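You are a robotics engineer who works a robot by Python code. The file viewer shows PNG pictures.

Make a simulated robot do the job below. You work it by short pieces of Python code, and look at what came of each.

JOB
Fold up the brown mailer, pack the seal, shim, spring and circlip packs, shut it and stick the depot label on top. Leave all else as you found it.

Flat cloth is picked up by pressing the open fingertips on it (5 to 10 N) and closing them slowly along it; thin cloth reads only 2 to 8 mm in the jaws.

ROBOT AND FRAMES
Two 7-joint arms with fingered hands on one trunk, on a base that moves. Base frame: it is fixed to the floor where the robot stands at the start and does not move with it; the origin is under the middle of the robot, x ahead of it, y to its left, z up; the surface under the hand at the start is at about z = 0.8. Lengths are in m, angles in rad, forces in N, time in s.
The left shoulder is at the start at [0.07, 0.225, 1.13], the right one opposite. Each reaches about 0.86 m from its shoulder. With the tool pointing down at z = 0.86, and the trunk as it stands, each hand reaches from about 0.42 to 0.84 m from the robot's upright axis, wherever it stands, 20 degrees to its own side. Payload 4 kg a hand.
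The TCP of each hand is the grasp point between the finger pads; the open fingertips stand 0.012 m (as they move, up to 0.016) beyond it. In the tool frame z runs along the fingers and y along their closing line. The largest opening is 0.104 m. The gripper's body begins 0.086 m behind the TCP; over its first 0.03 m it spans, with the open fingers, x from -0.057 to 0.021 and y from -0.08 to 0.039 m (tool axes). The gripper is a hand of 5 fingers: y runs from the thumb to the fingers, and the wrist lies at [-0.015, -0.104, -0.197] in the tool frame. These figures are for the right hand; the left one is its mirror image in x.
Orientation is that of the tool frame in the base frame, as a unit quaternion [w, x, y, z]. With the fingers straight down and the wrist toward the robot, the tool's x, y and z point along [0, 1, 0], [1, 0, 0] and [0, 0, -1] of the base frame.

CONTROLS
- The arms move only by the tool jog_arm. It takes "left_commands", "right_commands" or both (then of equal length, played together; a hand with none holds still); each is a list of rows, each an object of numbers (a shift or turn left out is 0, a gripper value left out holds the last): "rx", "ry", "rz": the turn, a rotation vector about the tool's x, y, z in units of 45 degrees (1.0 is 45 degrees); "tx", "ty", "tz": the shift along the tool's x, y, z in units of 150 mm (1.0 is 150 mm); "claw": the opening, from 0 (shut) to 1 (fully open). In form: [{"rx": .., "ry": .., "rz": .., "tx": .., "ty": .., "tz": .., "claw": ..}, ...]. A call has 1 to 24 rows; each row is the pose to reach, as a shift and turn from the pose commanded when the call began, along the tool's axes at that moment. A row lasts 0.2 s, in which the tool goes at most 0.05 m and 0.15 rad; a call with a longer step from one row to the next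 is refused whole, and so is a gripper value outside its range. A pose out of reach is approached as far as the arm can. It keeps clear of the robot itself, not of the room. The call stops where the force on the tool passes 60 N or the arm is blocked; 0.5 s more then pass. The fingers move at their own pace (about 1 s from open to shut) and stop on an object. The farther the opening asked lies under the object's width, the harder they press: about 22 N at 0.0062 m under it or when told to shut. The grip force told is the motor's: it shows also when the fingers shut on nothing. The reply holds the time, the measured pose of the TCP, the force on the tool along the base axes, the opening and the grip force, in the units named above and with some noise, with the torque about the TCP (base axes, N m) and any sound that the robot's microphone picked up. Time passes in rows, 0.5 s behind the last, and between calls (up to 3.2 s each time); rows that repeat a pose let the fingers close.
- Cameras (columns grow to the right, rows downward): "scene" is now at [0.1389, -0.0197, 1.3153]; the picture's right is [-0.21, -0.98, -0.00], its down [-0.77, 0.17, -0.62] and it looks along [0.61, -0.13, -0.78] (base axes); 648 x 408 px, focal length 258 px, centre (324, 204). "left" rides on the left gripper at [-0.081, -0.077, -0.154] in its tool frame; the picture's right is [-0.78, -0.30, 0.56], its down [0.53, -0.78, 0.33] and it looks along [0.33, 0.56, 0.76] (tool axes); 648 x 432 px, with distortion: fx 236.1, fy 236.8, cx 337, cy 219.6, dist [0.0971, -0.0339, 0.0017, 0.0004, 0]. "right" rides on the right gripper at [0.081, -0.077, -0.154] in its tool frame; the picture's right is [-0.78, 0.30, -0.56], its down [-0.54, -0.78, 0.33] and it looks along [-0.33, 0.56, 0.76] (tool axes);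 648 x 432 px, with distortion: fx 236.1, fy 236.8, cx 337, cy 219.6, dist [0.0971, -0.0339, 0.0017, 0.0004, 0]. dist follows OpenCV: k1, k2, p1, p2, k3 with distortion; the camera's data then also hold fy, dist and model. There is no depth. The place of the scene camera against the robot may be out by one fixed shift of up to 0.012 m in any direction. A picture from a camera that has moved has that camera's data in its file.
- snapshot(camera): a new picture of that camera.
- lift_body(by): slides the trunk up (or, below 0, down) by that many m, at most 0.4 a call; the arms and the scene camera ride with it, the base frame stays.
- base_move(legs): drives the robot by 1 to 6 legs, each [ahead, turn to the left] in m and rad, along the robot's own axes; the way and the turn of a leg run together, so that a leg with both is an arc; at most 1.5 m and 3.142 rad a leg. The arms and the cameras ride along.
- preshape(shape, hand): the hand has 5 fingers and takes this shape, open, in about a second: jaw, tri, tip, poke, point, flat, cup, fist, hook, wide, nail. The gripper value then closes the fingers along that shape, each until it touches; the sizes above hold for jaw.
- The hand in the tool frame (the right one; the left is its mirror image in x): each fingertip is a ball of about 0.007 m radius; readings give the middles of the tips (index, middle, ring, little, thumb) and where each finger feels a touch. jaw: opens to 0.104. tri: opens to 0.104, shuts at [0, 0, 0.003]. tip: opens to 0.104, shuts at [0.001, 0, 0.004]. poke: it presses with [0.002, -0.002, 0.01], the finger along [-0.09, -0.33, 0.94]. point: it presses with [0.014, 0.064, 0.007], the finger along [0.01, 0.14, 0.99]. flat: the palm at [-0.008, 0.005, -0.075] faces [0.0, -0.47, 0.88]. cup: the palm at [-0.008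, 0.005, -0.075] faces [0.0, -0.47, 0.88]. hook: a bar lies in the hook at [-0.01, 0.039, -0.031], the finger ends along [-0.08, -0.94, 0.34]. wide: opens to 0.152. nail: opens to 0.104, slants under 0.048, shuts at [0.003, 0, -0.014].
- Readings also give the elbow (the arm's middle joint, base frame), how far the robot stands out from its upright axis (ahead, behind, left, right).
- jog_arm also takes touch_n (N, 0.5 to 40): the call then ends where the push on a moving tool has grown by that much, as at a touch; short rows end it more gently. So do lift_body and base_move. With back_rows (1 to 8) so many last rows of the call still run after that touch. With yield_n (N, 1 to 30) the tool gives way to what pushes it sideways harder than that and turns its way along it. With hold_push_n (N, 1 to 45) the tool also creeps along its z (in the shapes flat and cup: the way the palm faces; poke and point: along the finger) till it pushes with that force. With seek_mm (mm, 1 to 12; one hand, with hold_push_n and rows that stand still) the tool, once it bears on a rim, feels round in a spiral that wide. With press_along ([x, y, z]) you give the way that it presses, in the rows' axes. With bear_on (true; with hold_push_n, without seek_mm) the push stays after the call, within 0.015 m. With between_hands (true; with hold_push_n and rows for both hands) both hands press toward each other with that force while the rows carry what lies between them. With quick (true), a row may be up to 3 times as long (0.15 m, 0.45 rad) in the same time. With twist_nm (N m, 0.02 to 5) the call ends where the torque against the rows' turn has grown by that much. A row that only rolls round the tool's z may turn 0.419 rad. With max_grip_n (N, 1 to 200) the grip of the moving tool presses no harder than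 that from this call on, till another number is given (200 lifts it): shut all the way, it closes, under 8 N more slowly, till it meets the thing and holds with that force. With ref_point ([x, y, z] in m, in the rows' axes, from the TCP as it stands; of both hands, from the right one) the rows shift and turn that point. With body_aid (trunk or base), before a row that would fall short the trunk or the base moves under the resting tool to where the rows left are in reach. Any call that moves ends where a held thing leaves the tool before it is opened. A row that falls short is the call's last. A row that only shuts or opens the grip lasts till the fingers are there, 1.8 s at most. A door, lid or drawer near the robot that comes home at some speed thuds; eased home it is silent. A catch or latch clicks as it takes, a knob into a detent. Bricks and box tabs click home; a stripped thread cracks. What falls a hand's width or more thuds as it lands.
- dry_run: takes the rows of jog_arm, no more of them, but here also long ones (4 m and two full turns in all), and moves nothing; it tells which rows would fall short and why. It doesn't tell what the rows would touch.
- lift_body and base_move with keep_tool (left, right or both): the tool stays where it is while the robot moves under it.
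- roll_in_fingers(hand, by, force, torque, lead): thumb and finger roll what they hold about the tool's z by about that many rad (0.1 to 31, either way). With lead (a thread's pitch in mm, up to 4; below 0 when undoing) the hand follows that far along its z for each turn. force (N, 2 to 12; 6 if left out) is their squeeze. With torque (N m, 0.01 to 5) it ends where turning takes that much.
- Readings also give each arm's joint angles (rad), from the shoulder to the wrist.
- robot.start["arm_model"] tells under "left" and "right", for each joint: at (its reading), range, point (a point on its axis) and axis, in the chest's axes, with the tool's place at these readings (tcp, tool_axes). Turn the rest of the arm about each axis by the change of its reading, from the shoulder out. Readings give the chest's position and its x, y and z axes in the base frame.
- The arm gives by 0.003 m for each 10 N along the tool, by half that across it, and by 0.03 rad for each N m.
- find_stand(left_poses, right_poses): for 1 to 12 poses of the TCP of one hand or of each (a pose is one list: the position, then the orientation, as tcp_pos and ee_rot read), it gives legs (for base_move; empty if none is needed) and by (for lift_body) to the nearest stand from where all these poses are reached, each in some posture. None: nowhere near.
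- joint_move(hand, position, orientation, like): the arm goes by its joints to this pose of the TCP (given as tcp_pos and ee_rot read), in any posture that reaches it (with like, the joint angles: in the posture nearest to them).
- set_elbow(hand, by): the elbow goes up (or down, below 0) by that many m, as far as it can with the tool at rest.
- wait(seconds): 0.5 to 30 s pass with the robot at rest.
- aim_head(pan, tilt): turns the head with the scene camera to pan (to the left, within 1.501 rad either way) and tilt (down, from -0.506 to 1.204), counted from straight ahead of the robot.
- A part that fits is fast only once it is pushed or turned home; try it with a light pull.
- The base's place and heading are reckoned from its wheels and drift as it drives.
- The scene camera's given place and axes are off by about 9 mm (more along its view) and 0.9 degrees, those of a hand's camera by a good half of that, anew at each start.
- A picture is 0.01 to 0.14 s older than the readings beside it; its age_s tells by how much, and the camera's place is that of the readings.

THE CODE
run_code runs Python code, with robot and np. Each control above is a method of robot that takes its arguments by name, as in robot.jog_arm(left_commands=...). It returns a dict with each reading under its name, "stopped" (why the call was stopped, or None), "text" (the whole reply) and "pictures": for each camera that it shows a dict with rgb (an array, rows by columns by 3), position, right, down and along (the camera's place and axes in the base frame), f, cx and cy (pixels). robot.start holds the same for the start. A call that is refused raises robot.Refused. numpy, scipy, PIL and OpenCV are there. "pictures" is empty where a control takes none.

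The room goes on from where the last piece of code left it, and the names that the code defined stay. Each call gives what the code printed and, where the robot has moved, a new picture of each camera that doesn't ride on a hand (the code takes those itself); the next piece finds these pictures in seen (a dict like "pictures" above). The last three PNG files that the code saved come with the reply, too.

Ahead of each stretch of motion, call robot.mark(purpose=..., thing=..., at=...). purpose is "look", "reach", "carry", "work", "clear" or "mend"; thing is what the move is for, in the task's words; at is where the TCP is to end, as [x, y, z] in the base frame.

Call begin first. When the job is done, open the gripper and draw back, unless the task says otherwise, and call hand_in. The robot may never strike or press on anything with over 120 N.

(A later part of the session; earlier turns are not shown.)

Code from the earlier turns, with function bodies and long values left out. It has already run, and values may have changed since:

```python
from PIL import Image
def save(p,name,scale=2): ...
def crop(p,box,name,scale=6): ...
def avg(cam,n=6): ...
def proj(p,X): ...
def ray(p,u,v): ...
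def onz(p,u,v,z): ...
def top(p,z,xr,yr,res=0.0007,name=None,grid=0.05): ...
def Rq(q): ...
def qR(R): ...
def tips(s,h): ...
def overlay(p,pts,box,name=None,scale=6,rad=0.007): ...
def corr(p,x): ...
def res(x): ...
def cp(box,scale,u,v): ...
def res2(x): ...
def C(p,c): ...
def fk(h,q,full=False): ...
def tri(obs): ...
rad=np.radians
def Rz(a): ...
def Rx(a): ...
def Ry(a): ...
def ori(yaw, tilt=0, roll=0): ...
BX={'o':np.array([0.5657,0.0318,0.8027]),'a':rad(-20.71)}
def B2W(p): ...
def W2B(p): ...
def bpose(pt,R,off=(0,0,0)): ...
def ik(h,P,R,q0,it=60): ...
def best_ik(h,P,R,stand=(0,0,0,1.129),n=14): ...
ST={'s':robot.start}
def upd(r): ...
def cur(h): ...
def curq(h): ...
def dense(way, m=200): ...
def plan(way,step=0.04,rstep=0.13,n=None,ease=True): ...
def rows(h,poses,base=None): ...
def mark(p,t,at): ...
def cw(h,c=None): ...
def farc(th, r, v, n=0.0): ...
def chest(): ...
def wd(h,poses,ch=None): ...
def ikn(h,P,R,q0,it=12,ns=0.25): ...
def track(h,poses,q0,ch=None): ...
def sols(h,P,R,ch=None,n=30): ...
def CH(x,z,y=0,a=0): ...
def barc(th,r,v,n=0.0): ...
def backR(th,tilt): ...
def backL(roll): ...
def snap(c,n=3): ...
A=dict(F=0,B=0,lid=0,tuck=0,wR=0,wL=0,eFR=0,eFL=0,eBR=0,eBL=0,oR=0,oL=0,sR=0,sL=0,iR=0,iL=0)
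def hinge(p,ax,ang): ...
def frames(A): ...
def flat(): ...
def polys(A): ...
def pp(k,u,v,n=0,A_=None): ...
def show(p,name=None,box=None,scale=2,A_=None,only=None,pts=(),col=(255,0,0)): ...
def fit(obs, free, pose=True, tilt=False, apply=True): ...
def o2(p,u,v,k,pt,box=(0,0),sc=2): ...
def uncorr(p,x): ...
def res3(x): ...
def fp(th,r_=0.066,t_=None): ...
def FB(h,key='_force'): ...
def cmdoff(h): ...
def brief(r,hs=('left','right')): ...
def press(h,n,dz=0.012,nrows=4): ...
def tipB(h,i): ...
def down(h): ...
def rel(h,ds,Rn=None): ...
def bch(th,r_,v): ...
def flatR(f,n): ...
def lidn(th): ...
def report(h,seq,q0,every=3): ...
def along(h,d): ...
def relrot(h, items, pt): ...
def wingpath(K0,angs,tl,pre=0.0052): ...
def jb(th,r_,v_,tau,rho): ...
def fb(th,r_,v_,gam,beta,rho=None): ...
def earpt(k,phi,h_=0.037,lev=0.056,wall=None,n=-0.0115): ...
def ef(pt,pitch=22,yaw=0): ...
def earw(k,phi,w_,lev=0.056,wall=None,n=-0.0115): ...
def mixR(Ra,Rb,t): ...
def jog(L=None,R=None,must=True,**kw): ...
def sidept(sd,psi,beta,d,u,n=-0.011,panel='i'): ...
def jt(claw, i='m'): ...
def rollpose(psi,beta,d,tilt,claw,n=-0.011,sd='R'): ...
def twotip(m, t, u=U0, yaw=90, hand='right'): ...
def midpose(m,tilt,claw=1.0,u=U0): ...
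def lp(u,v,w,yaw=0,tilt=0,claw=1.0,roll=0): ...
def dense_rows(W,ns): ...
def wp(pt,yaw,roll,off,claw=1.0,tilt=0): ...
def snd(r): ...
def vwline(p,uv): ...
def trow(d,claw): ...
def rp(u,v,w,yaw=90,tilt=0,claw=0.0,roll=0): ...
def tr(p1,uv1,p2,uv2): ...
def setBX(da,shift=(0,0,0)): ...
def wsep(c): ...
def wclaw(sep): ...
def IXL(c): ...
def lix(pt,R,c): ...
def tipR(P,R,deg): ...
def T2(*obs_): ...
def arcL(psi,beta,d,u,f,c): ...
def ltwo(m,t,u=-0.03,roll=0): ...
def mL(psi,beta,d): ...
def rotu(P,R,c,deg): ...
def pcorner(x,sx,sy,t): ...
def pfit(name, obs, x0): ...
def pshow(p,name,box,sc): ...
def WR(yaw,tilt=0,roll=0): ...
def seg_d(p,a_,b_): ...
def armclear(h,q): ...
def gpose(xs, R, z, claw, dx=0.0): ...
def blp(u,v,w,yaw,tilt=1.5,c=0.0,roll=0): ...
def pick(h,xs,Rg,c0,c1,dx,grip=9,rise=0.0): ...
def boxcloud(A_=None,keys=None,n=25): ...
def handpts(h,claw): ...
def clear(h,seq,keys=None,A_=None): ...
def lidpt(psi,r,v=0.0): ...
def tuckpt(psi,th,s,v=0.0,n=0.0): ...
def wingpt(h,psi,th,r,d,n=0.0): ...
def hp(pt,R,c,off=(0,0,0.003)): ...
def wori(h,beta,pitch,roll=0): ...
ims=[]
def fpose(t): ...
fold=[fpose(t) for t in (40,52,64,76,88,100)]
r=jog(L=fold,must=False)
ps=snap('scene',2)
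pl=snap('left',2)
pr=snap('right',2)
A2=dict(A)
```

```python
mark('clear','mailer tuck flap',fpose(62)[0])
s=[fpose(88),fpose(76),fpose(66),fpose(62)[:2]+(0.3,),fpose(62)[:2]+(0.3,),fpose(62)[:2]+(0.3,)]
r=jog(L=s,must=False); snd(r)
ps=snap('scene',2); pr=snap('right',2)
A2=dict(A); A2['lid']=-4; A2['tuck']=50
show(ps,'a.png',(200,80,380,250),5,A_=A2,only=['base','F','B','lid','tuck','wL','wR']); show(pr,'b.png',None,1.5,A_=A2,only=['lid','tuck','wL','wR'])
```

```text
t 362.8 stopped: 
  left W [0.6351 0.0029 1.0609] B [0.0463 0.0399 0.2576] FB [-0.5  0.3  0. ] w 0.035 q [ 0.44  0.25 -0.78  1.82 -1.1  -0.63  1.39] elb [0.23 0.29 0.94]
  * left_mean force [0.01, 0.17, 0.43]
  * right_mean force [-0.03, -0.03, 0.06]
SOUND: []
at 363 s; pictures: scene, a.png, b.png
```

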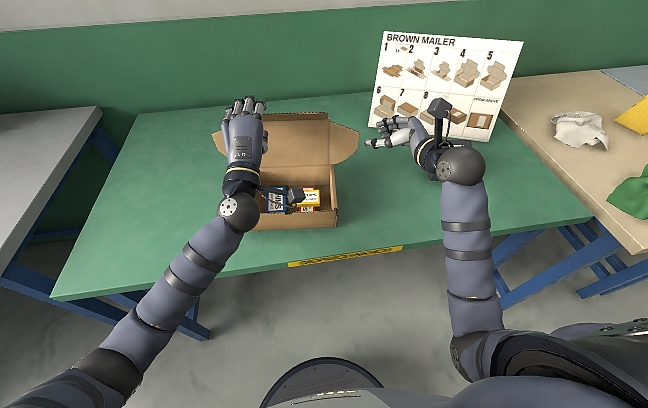

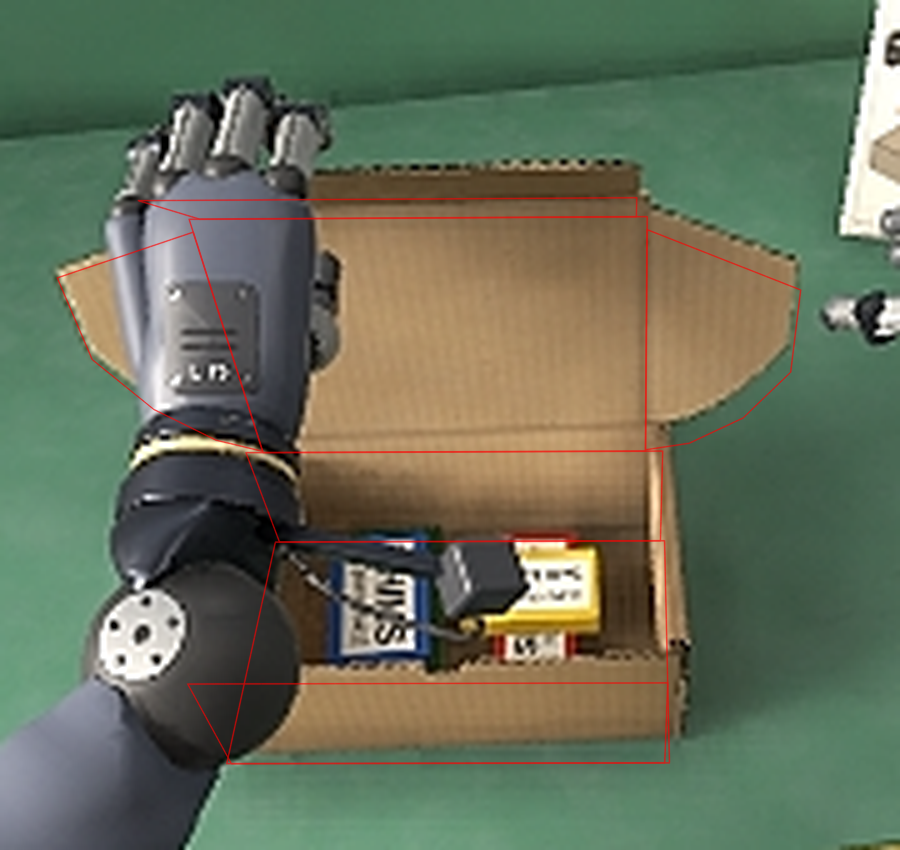

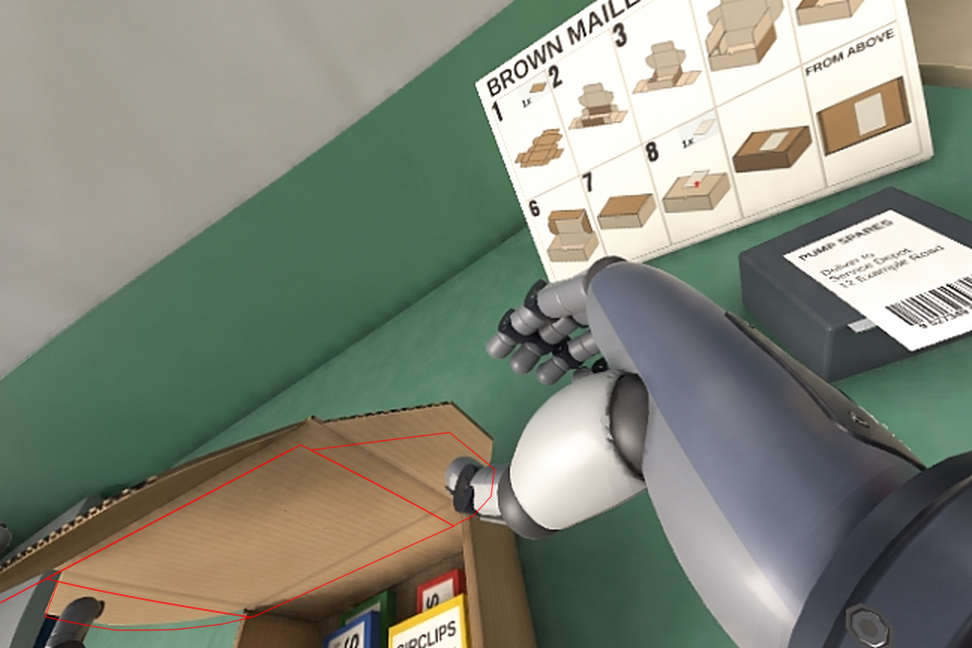

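```python
b=(200,80)
obs=[o2(ps,668,738,'base',(-0.078,-0.1155),b,5),o2(ps,646,426,'lid',(0.159,-0.106),b,5),o2(ps,649,193,'lid',(0.309,-0.106),b,5),
     o2(ps,797,260,'wR',(0.275,-0.18),b,5),o2(ps,55,272,'wL',(0.275,0.18),b,5),o2(ps,435,663,'F',(-0.159,0),b,5),
     o2(pr,313,418,'lid',(0.309,-0.106),(0,0),1.5),o2(pr,451,403,'wR',(0.275,-0.18),(0,0),1.5),o2(pr,463,523,'lid',(0.159,-0.106),(0,0),1.5),o2(pr,247,612,'lid',(0.159,0.106),(0,0),1.5)]
x=fit(obs,['lid','wR','wL']); A['tuck']=43; print(BX,np.degrees(BX['a']))
show(ps,'a.png',(200,80,380,250),5,only=['base','F','B','lid','tuck','wL','wR'])
PL,RL=cur('left'); psi=A['B']+A['lid']-90
Rw=wori('left',32,25); endL=hp(wingpt('left',psi,A['wL'],0.108,0.06),Rw,0.35,(0,0,0.05))
RLb=Rz(-BX['a'])@RL
wayL=[(PL,RL,0.3),hp((-0.015,0.05,0.275),RLb,0.3),hp((-0.025,0.12,0.265),mixR(RLb,Rw,0.35),0.32),hp((0.015,0.2,0.23),mixR(RLb,Rw,0.75),0.35),endL]
sL=plan(wayL,0.045,0.14); print(len(sL),clear('left',[(p[0],p[1],p[2]*1.45) for p in sL]))
T=report('left',sL,ST['s']['left_joint angles'],3)
```

```text
shift [ 0.0029 -0.0024  0.    ] yaw,pitch,roll [0.3 0.  0. ] {'lid': np.float64(-9.2), 'wR': np.float64(4.1), 'wL': np.float64(6.4)} res [ 0.   3.6  0.3  3.9  0.   0.4  0.7  0.8  1.3  0.3 -0.6  2.8 -0.9 -0.4 -0.2 -0.2 -5.5 -2.1  4.4  0.3]
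{'o': array([ 0.5838, -0.0279,  0.8033]), 'a': np.float64(-0.2246832339320204)} -12.873401031655337
13 [0.007 0.045 0.044 0.044 0.045 0.047 0.058 0.078 0.073 0.062 0.052 0.045 0.044]
0 [ 0.42  0.29 -0.8   1.91 -1.06 -0.68  1.34] err 0.000 m 0.60 [0.22 0.31 0.93] 0.4
3 [ 0.37  0.48 -0.73  2.16 -0.66 -0.79  1.33] err 0.000 m 0.35 [0.2  0.37 0.95] 0.34
6 [ 0.39  0.7  -0.58  2.16 -0.15 -0.75  1.49] err 0.000 m 0.35 [0.2  0.43 0.99] 0.34
9 [ 0.55  0.84 -0.64  1.9   0.41 -0.55  1.56] err 0.000 m 0.62 [0.22 0.46 1.03] 0.41
12 [ 0.78  0.83 -0.86  1.63  0.96 -0.44  1.42] err 0.000 m 0.89 [0.26 0.46 1.06] 0.47
at 363 s; pictures: a.png
```

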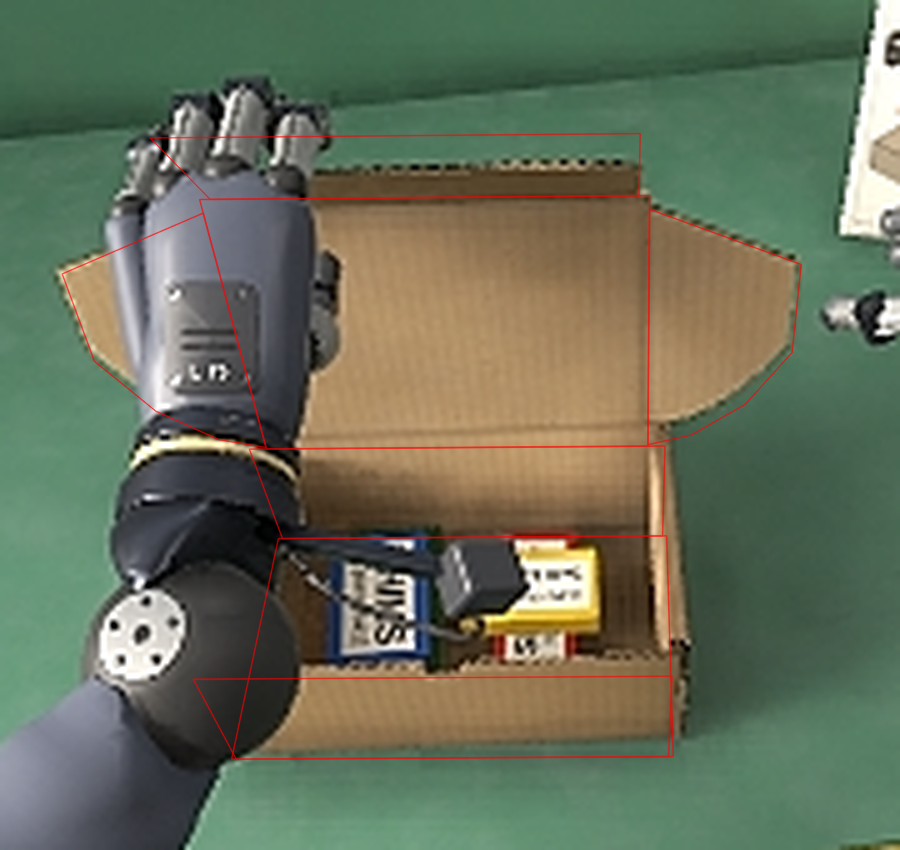

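```python
x=fit(obs,['lid','wR','wL'],tilt=True,apply=False)
ps=snap('scene',6); pr=snap('right',4); pl=snap('left',4)
show(ps,'a.png',(230,150,360,250),8,only=[]); show(pr,'b.png',(100,240,400,432),3.5,only=['lid','B','oR','sR','iR','base']); show(pl,'c.png',None,1.5,only=['lid','tuck','wL','wR','B'])
print(ST['s']['left_fingertips'])
```

```text
shift [-0.003   0.0027  0.0062] yaw,pitch,roll [0.7 3.1 1. ] {'lid': np.float64(-5.0), 'wR': np.float64(4.5), 'wL': np.float64(8.5)} res [-0.3  2.6 -0.3  3.3  0.4  0.4  0.8  1.   0.2  0.1 -1.  -0.1 -0.8 -0.5  0.6 -0.2 -6.8 -3.5  0.8  0.7]
[[-0.0058, 0.0273, 0.004], [0.0103, 0.0225, 0.0044], [0.0285, 0.026, 0.0015], [0.0421, 0.0288, -0.0122], [-0.0004, -0.0292, 0.0034]]
at 363 s; pictures: a.png, b.png, c.png
```

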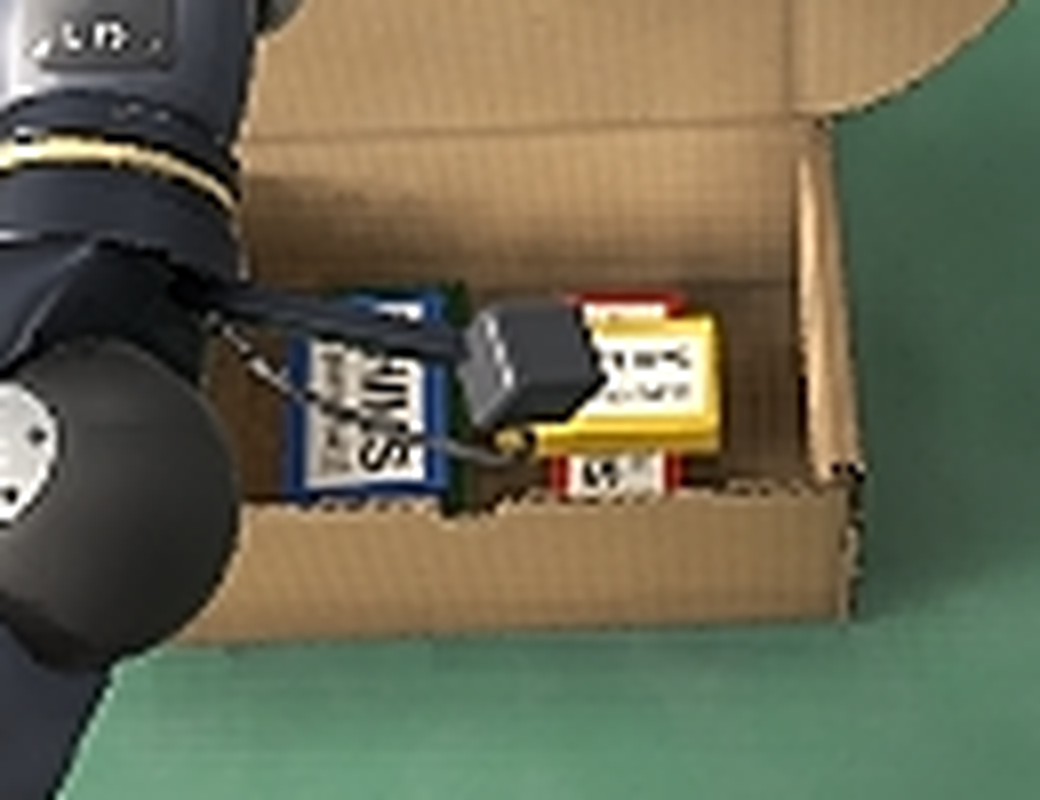

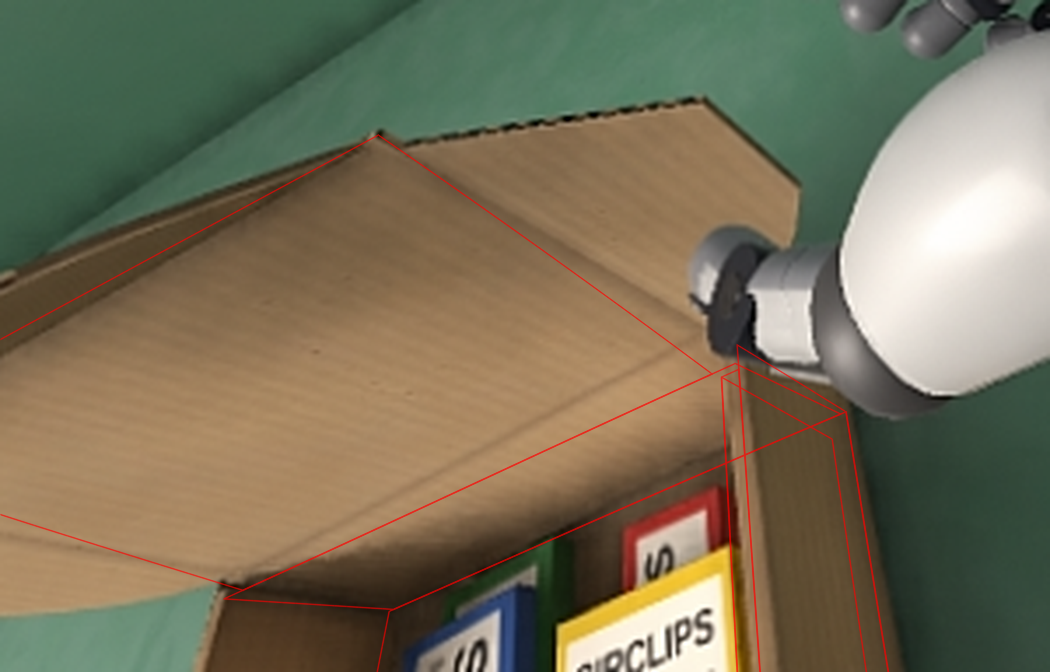

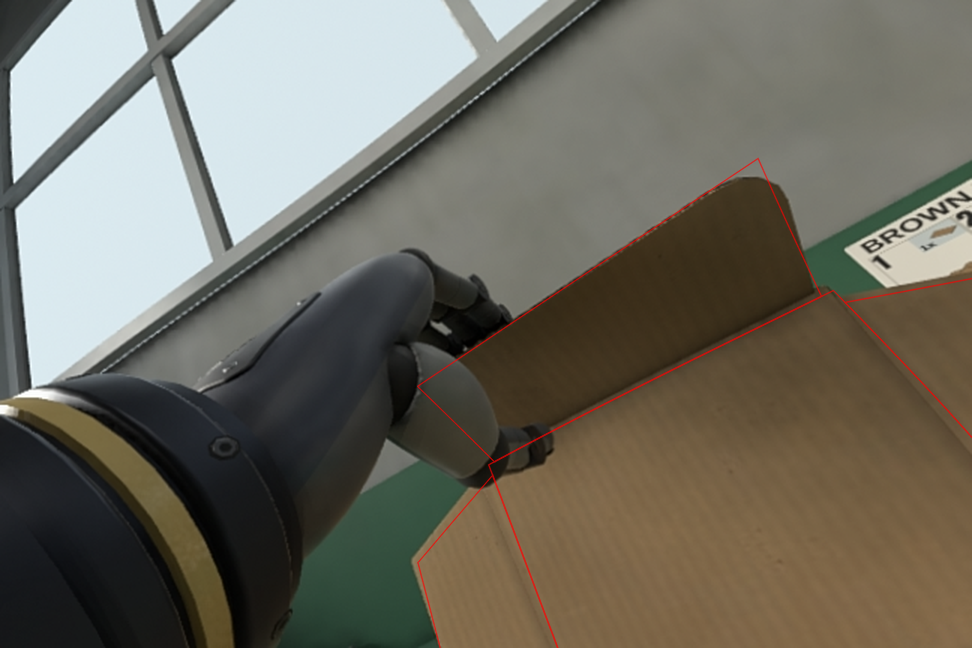

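```python
b=(200,80); b2=(100,240)
obs=[o2(ps,848,620,'base',(-0.078,-0.1155),(230,150),8),o2(ps,646,426,'lid',(0.159,-0.106),b,5),o2(ps,649,193,'lid',(0.309,-0.106),b,5),
     o2(ps,797,260,'wR',(0.275,-0.18),b,5),o2(ps,55,272,'wL',(0.275,0.18),b,5),o2(ps,468,503,'F',(-0.159,0),(230,150),8),
     o2(pr,380,132,'lid',(0.309,-0.106),b2,3.5),o2(pr,704,98,'wR',(0.275,-0.18),b2,3.5),o2(pr,800,186,'wR',(0.224,-0.18),b2,3.5),o2(pr,700,335,'lid',(0.159,-0.106),b2,3.5),o2(pr,238,583,'lid',(0.159,0.106),b2,3.5),
     o2(pl,412,560,'wL',(0.275,0.18),(0,0),1.5),o2(pl,829,286,'lid',(0.309,-0.106),(0,0),1.5)]
x=fit(obs,['lid','wR','wL'],tilt=True,apply=False)
x=fit(obs,['lid','wR','wL']); print(BX,np.degrees(BX['a']))
show(ps,'a.png',(200,80,380,250),5,only=['base','F','B','lid','tuck','wL','wR']); show(pr,'b.png',(0,200,400,432),2.5,only=['lid','B','oR','sR','tuck','wR','wL'])
```

```text
shift [ 0.0078 -0.0037  0.0011] yaw,pitch,roll [ 2.9 -0.5  0.6] {'lid': np.float64(-4.9), 'wR': np.float64(8.5), 'wL': np.float64(0.5)} res [-0.4 -0.6 -0.2  0.5  0.1 -0.2  0.6  0.4  0.4  0.1  1.  -0.1 -1.7 -0.4 -0.9 -0.4 -0.8  0.2  1.8  0.2 -0.5 -0.3 -0.  -0.   1.5  0.8]
shift [ 0.0067 -0.0049  0.    ] yaw,pitch,roll [ 2.8 -0.   0. ] {'lid': np.float64(-4.6), 'wR': np.float64(8.5), 'wL': np.float64(-0.6)} res [ 0.1 -0.5  0.1  0.7 -0.2 -0.   0.4  0.4  0.9  0.8  1.2 -0.  -1.7  0.  -1.5 -0.3 -0.9  0.2  2.5  0.3  1.8 -0.1  2.1  2.9  0.5  2.4]
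{'o': array([ 0.5905, -0.0328,  0.8033]), 'a': np.float64(-0.17524305968809972)} -10.040687709087287
at 363 s; pictures: a.png, b.png
```

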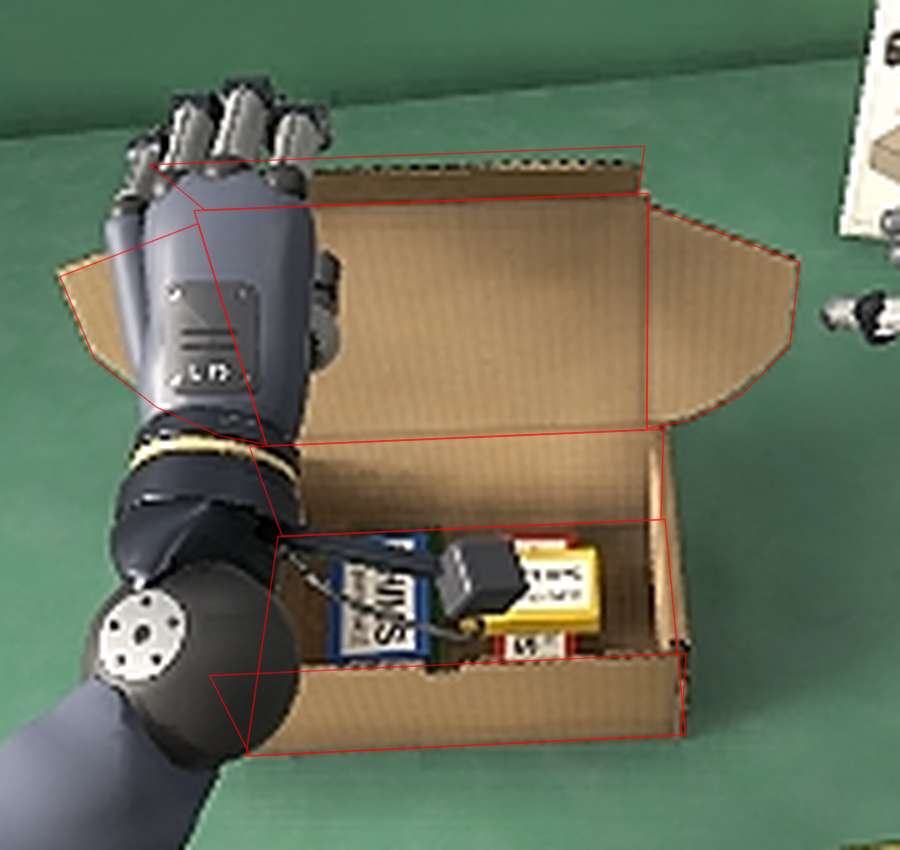

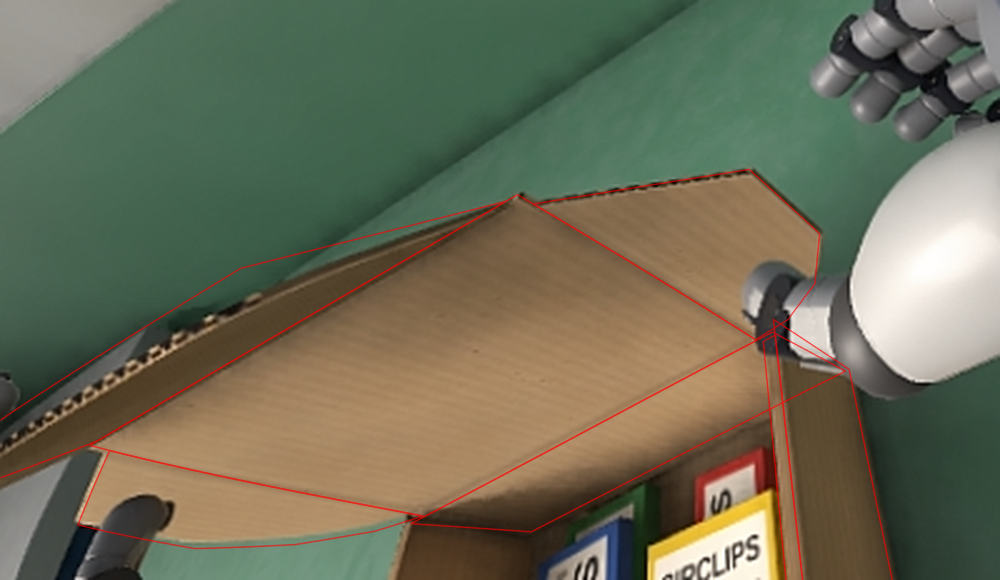

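```python
A['tuck']=46; psi0=A['B']+A['lid']-90
def AA(psi,th,tk=46): A2=dict(A); A2['lid']=psi+90-A['B']; A2['wL']=A2['wR']=th; A2['tuck']=tk; return A2
RW,DW=0.104,0.054
def wpose(h,psi,th,beta,pitch,c=0.0): return hp(wingpt(h,psi,th,RW,DW),wori(h,beta,pitch),c)
def tipsmodel(h,p):
    X=np.array([[0.006,0.009,0.004],[-0.011,0.009,0.004],[-0.027,0.009,0],[-0.042,0.012,-0.012],[0,-0.009,0.003]])
    if h=='left': X[:,0]*=-1
    return W2B(p[0]+X@p[1].T)
for pe in (18,25,32):
  for ps_ in (30,40,45):
    p=wpose('right',ps_,97,64,pe)
    print(pe,ps_,'tuck',clear('right',[p],['tuck'],AA(ps_,97)),'walls',clear('right',[p],['F','sR','oR'],AA(ps_,97)),tipsmodel('right',p)[2:4].round(3).tolist())
PL,RL=cur('left'); RLb=Rz(-BX['a'])@RL
Rw=wori('left',28,18); gL=wpose('left',psi0,A['wL'],28,18,0.32); preL=hp(wingpt('left',psi0,A['wL'],RW,DW),Rw,0.32,(0,0,0.05))
wayL=[(PL,RL,0.34),hp((-0.025,0.055,0.275),RLb,0.34),hp((-0.03,0.125,0.26),mixR(RLb,Rw,0.35),0.32),hp((0.01,0.195,0.22),mixR(RLb,Rw,0.78),0.32),preL,gL]
sL=plan(wayL,0.04,0.14); print(len(sL),clear('left',[(p[0],p[1],p[2]*1.45) for p in sL]))
T=report('left',sL,ST['s']['left_joint angles'],4)
gR=wpose('right',psi0,A['wR'],28,18,0.46)
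sR=plan([cw('right',0.5),gR],0.02,0.05,n=6); print(clear('right',sR))
```

```text
18 30 tuck [0.05] walls [0.019] [[-0.031, -0.112, 0.119], [-0.044, -0.122, 0.109]]
18 40 tuck [0.044] walls [0.014] [[-0.041, -0.112, 0.101], [-0.054, -0.122, 0.091]]
18 45 tuck [0.037] walls [0.008] [[-0.044, -0.112, 0.092], [-0.057, -0.122, 0.081]]
25 30 tuck [0.049] walls [0.024] [[-0.034, -0.114, 0.121], [-0.048, -0.124, 0.112]]
25 40 tuck [0.037] walls [0.017] [[-0.043, -0.114, 0.103], [-0.057, -0.124, 0.094]]
25 45 tuck [0.028] walls [0.008] [[-0.047, -0.114, 0.093], [-0.061, -0.124, 0.085]]
32 30 tuck [0.043] walls [0.029] [[-0.036, -0.115, 0.123], [-0.051, -0.126, 0.116]]
32 40 tuck [0.027] walls [0.019] [[-0.046, -0.115, 0.105], [-0.061, -0.126, 0.098]]
32 45 tuck [0.019] walls [0.009] [[-0.049, -0.115, 0.095], [-0.064, -0.126, 0.089]]
15 [0.02  0.032 0.036 0.034 0.033 0.035 0.043 0.059 0.074 0.064 0.051 0.04  0.035 0.031 0.024]
0 [ 0.42  0.29 -0.8   1.9  -1.07 -0.67  1.35] err 0.000 m 0.62 [0.22 0.31 0.93] 0.41
4 [ 0.34  0.54 -0.69  2.18 -0.59 -0.76  1.41] err 0.000 m 0.34 [0.19 0.39 0.95] 0.33
8 [ 0.38  0.8  -0.57  2.05  0.03 -0.55  1.66] err 0.000 m 0.46 [0.19 0.46 1.01] 0.37
12 [ 0.83  0.89 -1.03  1.62  0.85 -0.2   1.63] err 0.000 m 0.90 [0.25 0.47 1.08] 0.47
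14 [ 0.82  0.75 -1.01  1.52  0.81 -0.23  1.62] err 0.000 m 0.99 [0.28 0.44 1.05] 0.49
[0.042 0.034 0.03  0.03  0.03  0.027]
at 363 s; pictures: none, as the robot has not moved
```

```python
sR2=[cw('right',0.5)]*(len(sL)-6)+sR
jog(L=sL,R=sR2,dry=True)
mark('reach','mailer lid wings',gL[0])
r=jog(L=sL,R=sR2,must=False); snd(r)
ps=snap('scene',4); pr=snap('right',3); pl=snap('left',3)
show(ps,'a.png',(180,80,400,250),4.5,only=['base','F','B','lid','tuck','wL','wR']); show(pr,'b.png',(100,100,500,432),2.4,only=['lid','tuck','wR','wL','sR']); show(pl,'c.png',(148,100,548,432),2.4,only=['lid','tuck','wR','wL','sL'])
```

```text
15 rows: every row is in reach
t 367.1 stopped: 
  left W [0.6927 0.1113 0.9861] B [0.0755 0.1597 0.1828] FB [-0.8 -0.3 -0.5] w 0.0499 q [ 0.78  0.72 -0.95  1.52  0.83 -0.26  1.57] elb [0.28 0.43 1.04]
  right W [ 0.6278 -0.2035  0.9884] B [ 0.0665 -0.1616  0.1851] FB [-0.6  0.5  0.1] w 0.0491 q [ 0.16  0.22  0.03  1.91  0.51 -0.77  1.13] elb [ 0.14 -0.3   0.91]
SOUND: []
at 367 s; pictures: scene, a.png, b.png, c.png
```

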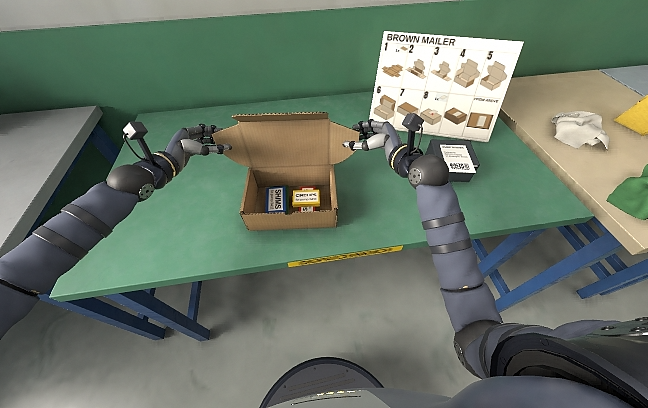

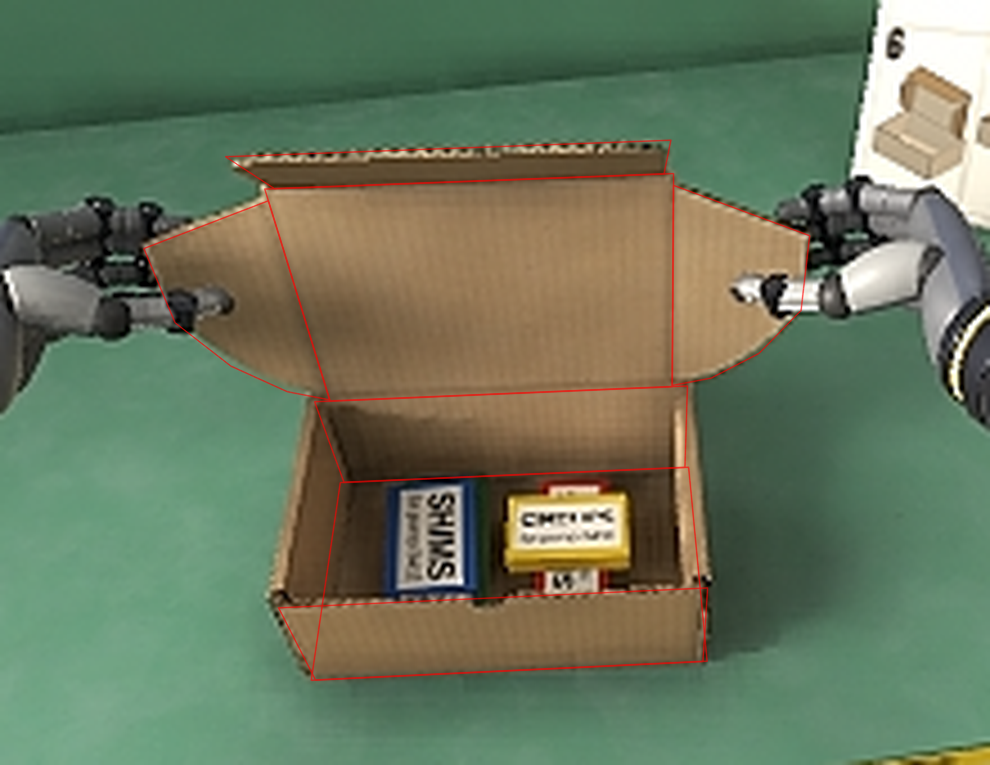

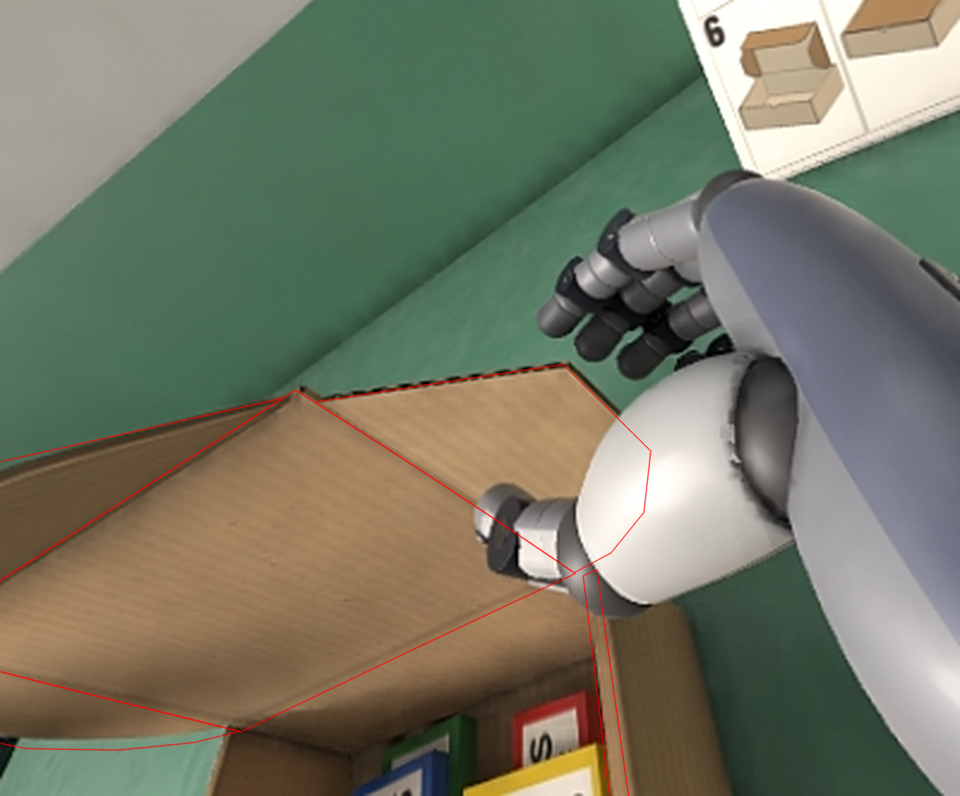

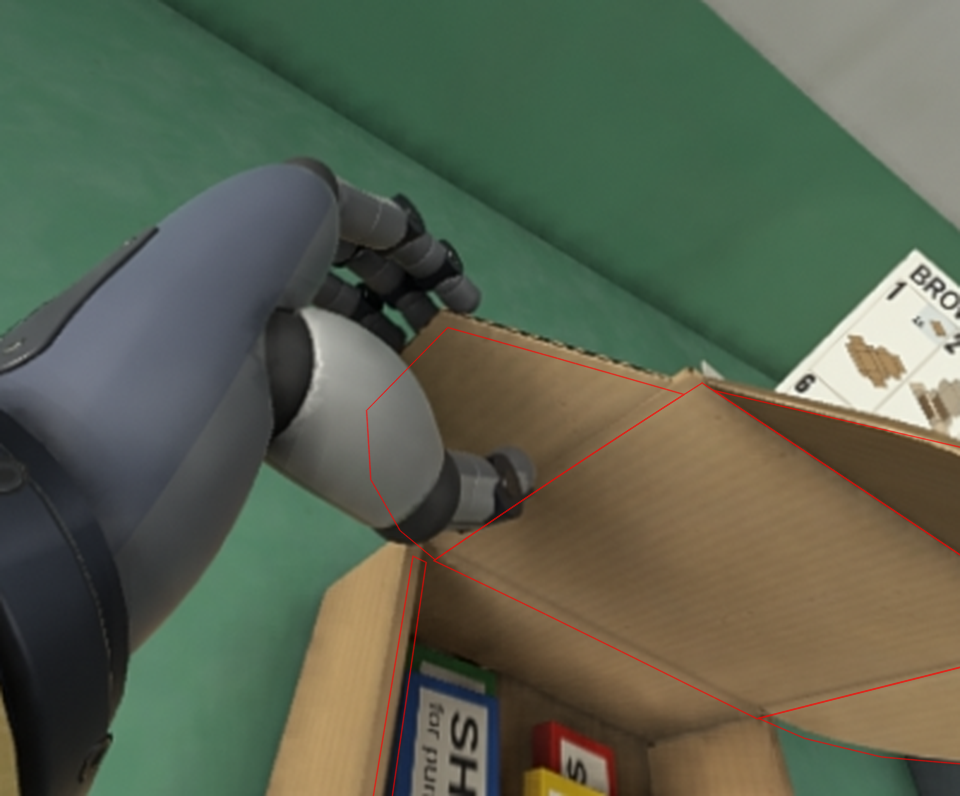

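```python
b=(180,80); bR=(100,100); bL=(148,100)
obs=[o2(ps,706,660,'base',(-0.078,-0.1155),b,4.5),o2(ps,312,676,'base',(-0.078,0.1155),b,4.5),o2(ps,672,384,'lid',(0.159,-0.106),b,4.5),o2(ps,673,173,'lid',(0.309,-0.106),b,4.5),
     o2(ps,808,235,'wR',(0.275,-0.18),b,4.5),o2(ps,142,245,'wL',(0.275,0.18),b,4.5),o2(ps,326,396,'lid',(0.159,0.106),b,4.5),
     o2(pr,303,388,'lid',(0.309,-0.106),bR,2.4),o2(pr,569,364,'wR',(0.275,-0.18),bR,2.4),o2(pr,236,727,'lid',(0.159,0.106),bR,2.4),
     o2(pl,440,311,'wL',(0.275,0.18),bL,2.4),o2(pl,694,371,'lid',(0.309,0.106),bL,2.4),o2(pl,428,547,'lid',(0.159,0.106),bL,2.4),o2(pl,762,714,'lid',(0.159,-0.106),bL,2.4)]
x=fit(obs,['lid','wR','wL']); print(BX,np.degrees(BX['a']))
psi0=A['B']+A['lid']-90
for h,k in (('left','wL'),('right','wR')):
    P,R=cur(h); print(h,W2B(P+R@[0,0,0.003]).round(4),wingpt(h,psi0,A[k],RW,DW).round(4))
```

```text
shift [ 0.0023  0.0019 -0.    ] yaw,pitch,roll [-0.5  0.   0. ] {'lid': np.float64(-5.0), 'wR': np.float64(8.6), 'wL': np.float64(-2.1)} res [-1.9 -0.1 -0.3 -0.1 -0.7  0.2 -0.7 -0.5 -0.5 -0.2  0.2 -0.8  0.3  0.3 -4.1 -0.4 -4.9 -0.   1.8 -0.5  2.2  0.5  0.4  0.1  1.3  2.2 -3.4  0.3]
{'o': array([ 0.5928, -0.0309,  0.8033]), 'a': np.float64(-0.18329004826961137)} -10.501746192597869
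left [0.0736 0.1555 0.1819] [0.0785 0.16   0.1848]
right [ 0.0672 -0.1608  0.1842] [ 0.0684 -0.1594  0.1851]
at 367 s; pictures: none, as the robot has not moved
```

```python
mark('work','mailer lid wings',B2W(wingpt('right',0,97,RW,DW)))
r=upd(robot.jog_arm(left_commands=[{'claw':0.0}],right_commands=[{'claw':0.0}],max_grip_n=8)); brief(r)
WP={}
for h in ('left','right'):
    t=W2B(tips(ST['s'],h)); m=(t[:2].mean(0)+t[4])/2; P,R=cur(h); c=W2B(P+R@[0,0,0.003]); print(h,t.round(4).tolist(),c.round(4))
    sg=1 if h=='left' else -1; rel=c-lidpt(psi0,0,sg*0.106); r_=rel[2]; fw=-(rel[0]+r_*np.sin(rad(psi0))); WP[h]=(r_,np.hypot(fw,rel[1]),np.degrees(np.arctan2(fw,abs(rel[1]))))
print(WP)
```

```text
t 370.2 stopped: 
  left W [0.6928 0.1113 0.9861] B [0.0724 0.1581 0.1828] FB [-0.1 -2.5  0.8] w 0.0019 q [ 0.79  0.72 -0.96  1.52  0.84 -0.25  1.56] elb [0.28 0.43 1.04]
  right W [ 0.6279 -0.202   0.9885] B [ 0.0657 -0.1618  0.1852] FB [0.7 3.1 1.4] w 0.0 q [ 0.16  0.22  0.03  1.91  0.51 -0.77  1.13] elb [ 0.14 -0.3   0.91]
  * left_mean force [0.24, -0.13, 0.01]
  * left_touch [[-0.0051, -0.0013, 0.0016], [0.0122, 0.0001, 0.002], None, [0.0412, 0.008, -0.0088], [-0.0009, -0.0043, 0.005]]
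  * right_mean force [-0.03, 0.53, 0.46]
  * right_touch [[0.0059, -0.0006, 0.0024], [-0.0116, 0.0001, 0.0018], [-0.0282, 0.0014, 0.0], None, [-0.0001, -0.0044, 0.0044]]
left [[0.0783, 0.1556, 0.1881], [0.0765, 0.1602, 0.1712], [0.0786, 0.1715, 0.1564], [0.0712, 0.1854, 0.1456], [0.0639, 0.15, 0.1817]] [0.0737 0.1555 0.1819]
right [[0.0716, -0.1592, 0.19], [0.0698, -0.1639, 0.1739], [0.0678, -0.1712, 0.1587], [0.0565, -0.1845, 0.1491], [0.058, -0.1543, 0.1838]] [ 0.067  -0.1593  0.1843]
{'left': (np.float64(0.10097675433990003), np.float64(0.04961384184100531), np.float64(3.1016270980399185)), 'right': (np.float64(0.10335559754345755), np.float64(0.05414946766178472), np.float64(10.105160659641248))}
at 370 s; pictures: scene
```

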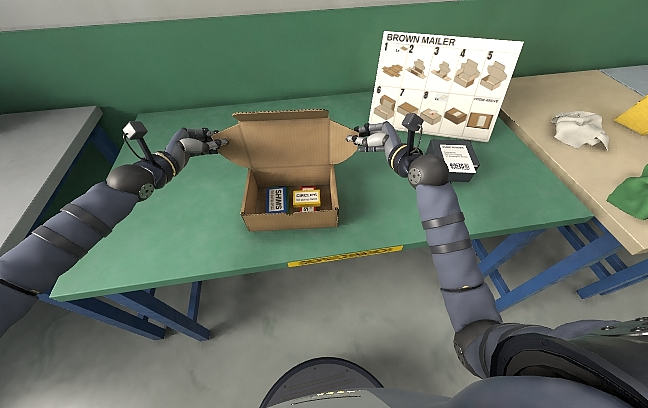

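```python
def wp2(h,psi,th,beta,pitch,c=0.0): return hp(wingpt(h,psi,th,WP[h][0]-0.0005,WP[h][1]),wori(h,beta,pitch),c)
def bt(th): return 28+38*max(0,th-20)/77
ths=(18,30,42,53,63)
sL=[wp2('left',psi0,t,bt(t),18) for t in ths]; sR=[wp2('right',psi0,t,bt(t),18) for t in ths]
r=jog(L=sL,R=sR,must=False); snd(r)
ps=snap('scene',3); pr=snap('right',2); pl=snap('left',2); A2=AA(psi0,63)
show(ps,'a.png',(180,80,400,250),4.5,A_=A2,only=['base','F','B','lid','tuck','wL','wR']); show(pr,'b.png',(100,100,500,432),2.4,A_=A2,only=['lid','tuck','wR','wL','sR']); show(pl,'c.png',(148,100,548,432),2.4,A_=A2,only=['lid','tuck','wR','wL','sL'])
```

```text
t 371.6 stopped: 
  left W [0.6455 0.0999 0.9871] B [0.0279 0.1382 0.1838] FB [-1.1  6.4 -1.1] w 0.0023 q [ 0.31  0.37 -0.46  1.88 -0.04 -0.74  1.88] elb [0.2  0.34 0.93]
  right W [ 0.5909 -0.1705  0.9898] B [ 0.0235 -0.1376  0.1865] FB [ 0.5 -4.9  1.5] w 0.0013 q [ 0.01 -0.1  -0.11  2.1  -0.36 -0.82  1.61] elb [ 0.1  -0.19  0.89]
  * left_touch [[-0.0064, 0.0008, 0.001], [0.0113, 0.0008, 0.0022], None, [0.041, 0.0089, -0.0102], [0.0, -0.0041, 0.0041]]
  * right_touch [[0.0072, 0.0026, 0.0058], [-0.0089, 0.0008, 0.0075], None, None, [0.0003, -0.0047, -0.0007]]
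SOUND: []
at 372 s; pictures: scene, a.png, b.png, c.png
```

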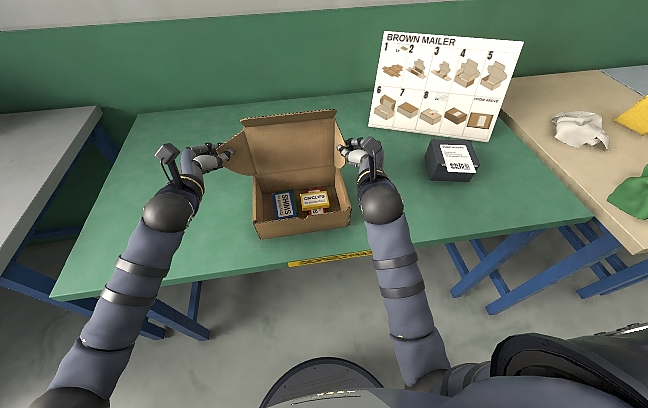

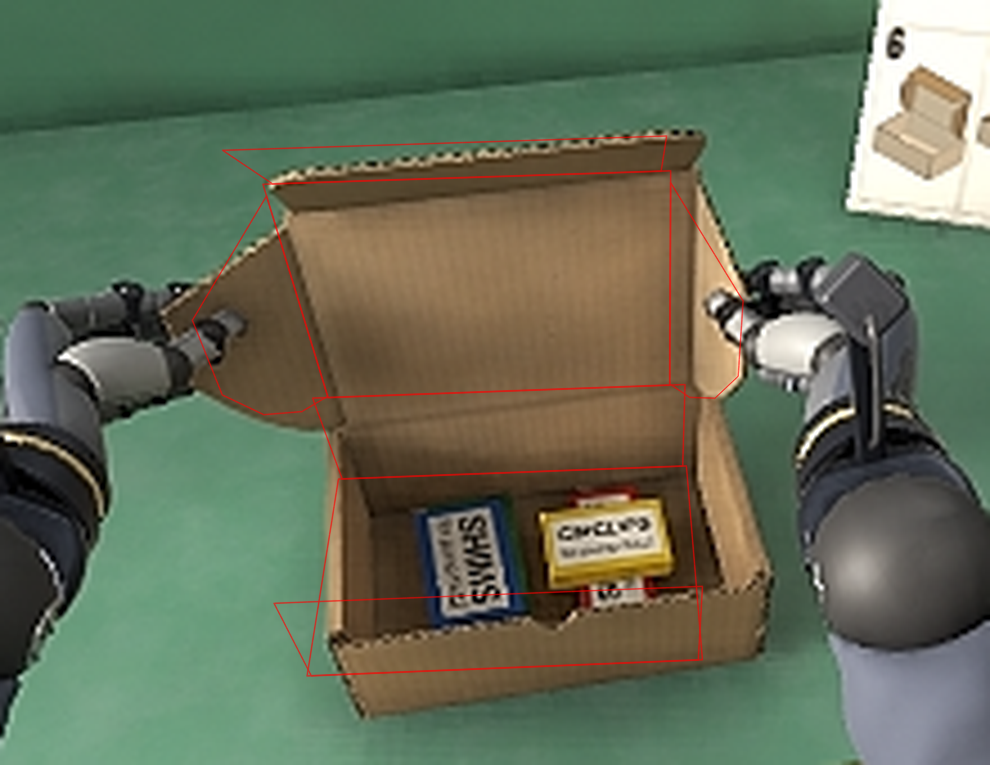

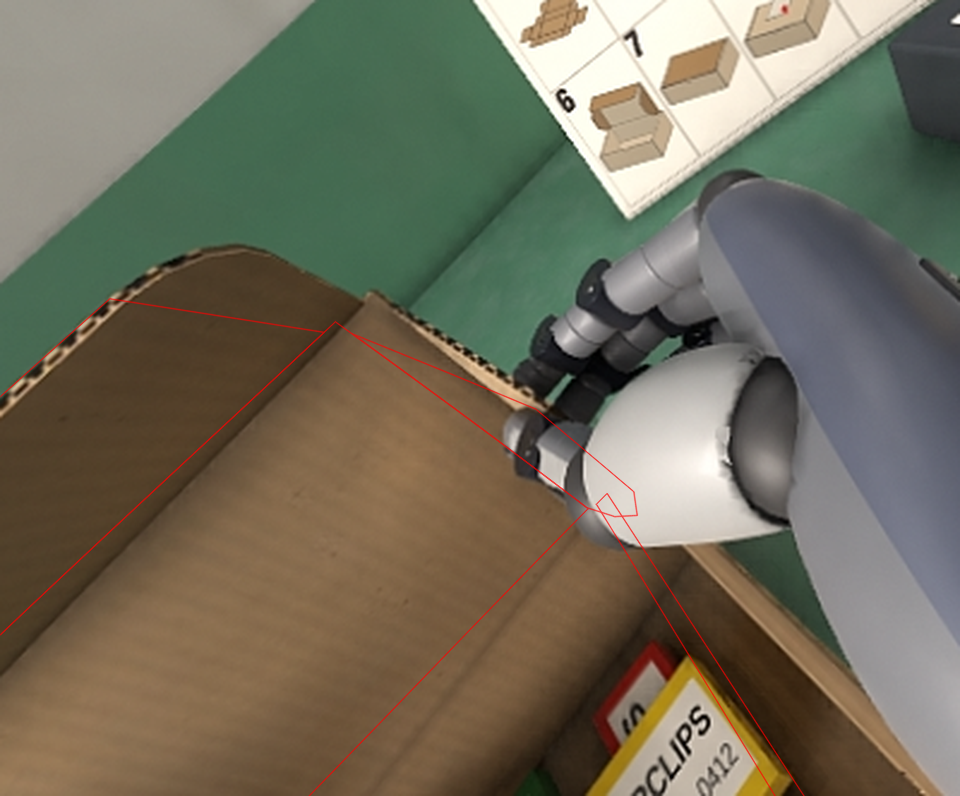

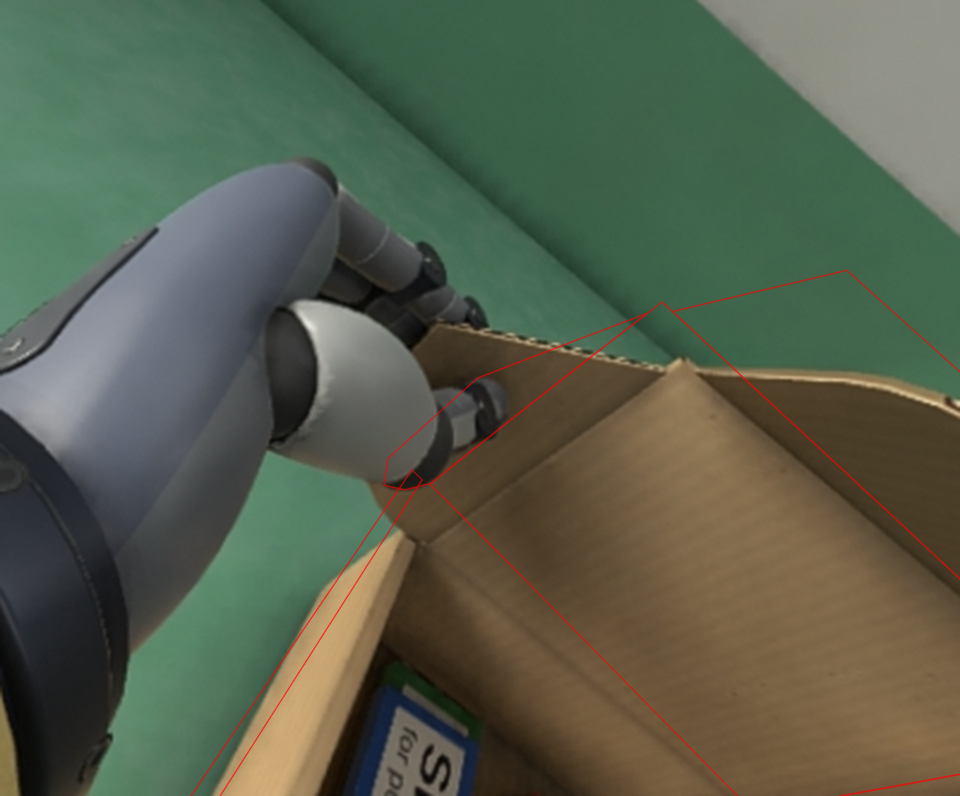

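```python
ps=snap('scene',6); pl=snap('left',4); pr=snap('right',4)
show(ps,'a.png',(205,95,375,250),6.5,only=[]); show(pl,'c.png',(260,260,400,380),8,only=[])
print(FB('left'),FB('right'),ST['s']['left_torque'],ST['s']['right_torque'])
```

```text
[-1.0864  6.4093 -1.1   ] [ 0.4998 -4.8908  1.5   ] [0.09, -0.02, 0.0] [-0.03, -0.03, -0.17]
at 372 s; pictures: a.png, c.png
```

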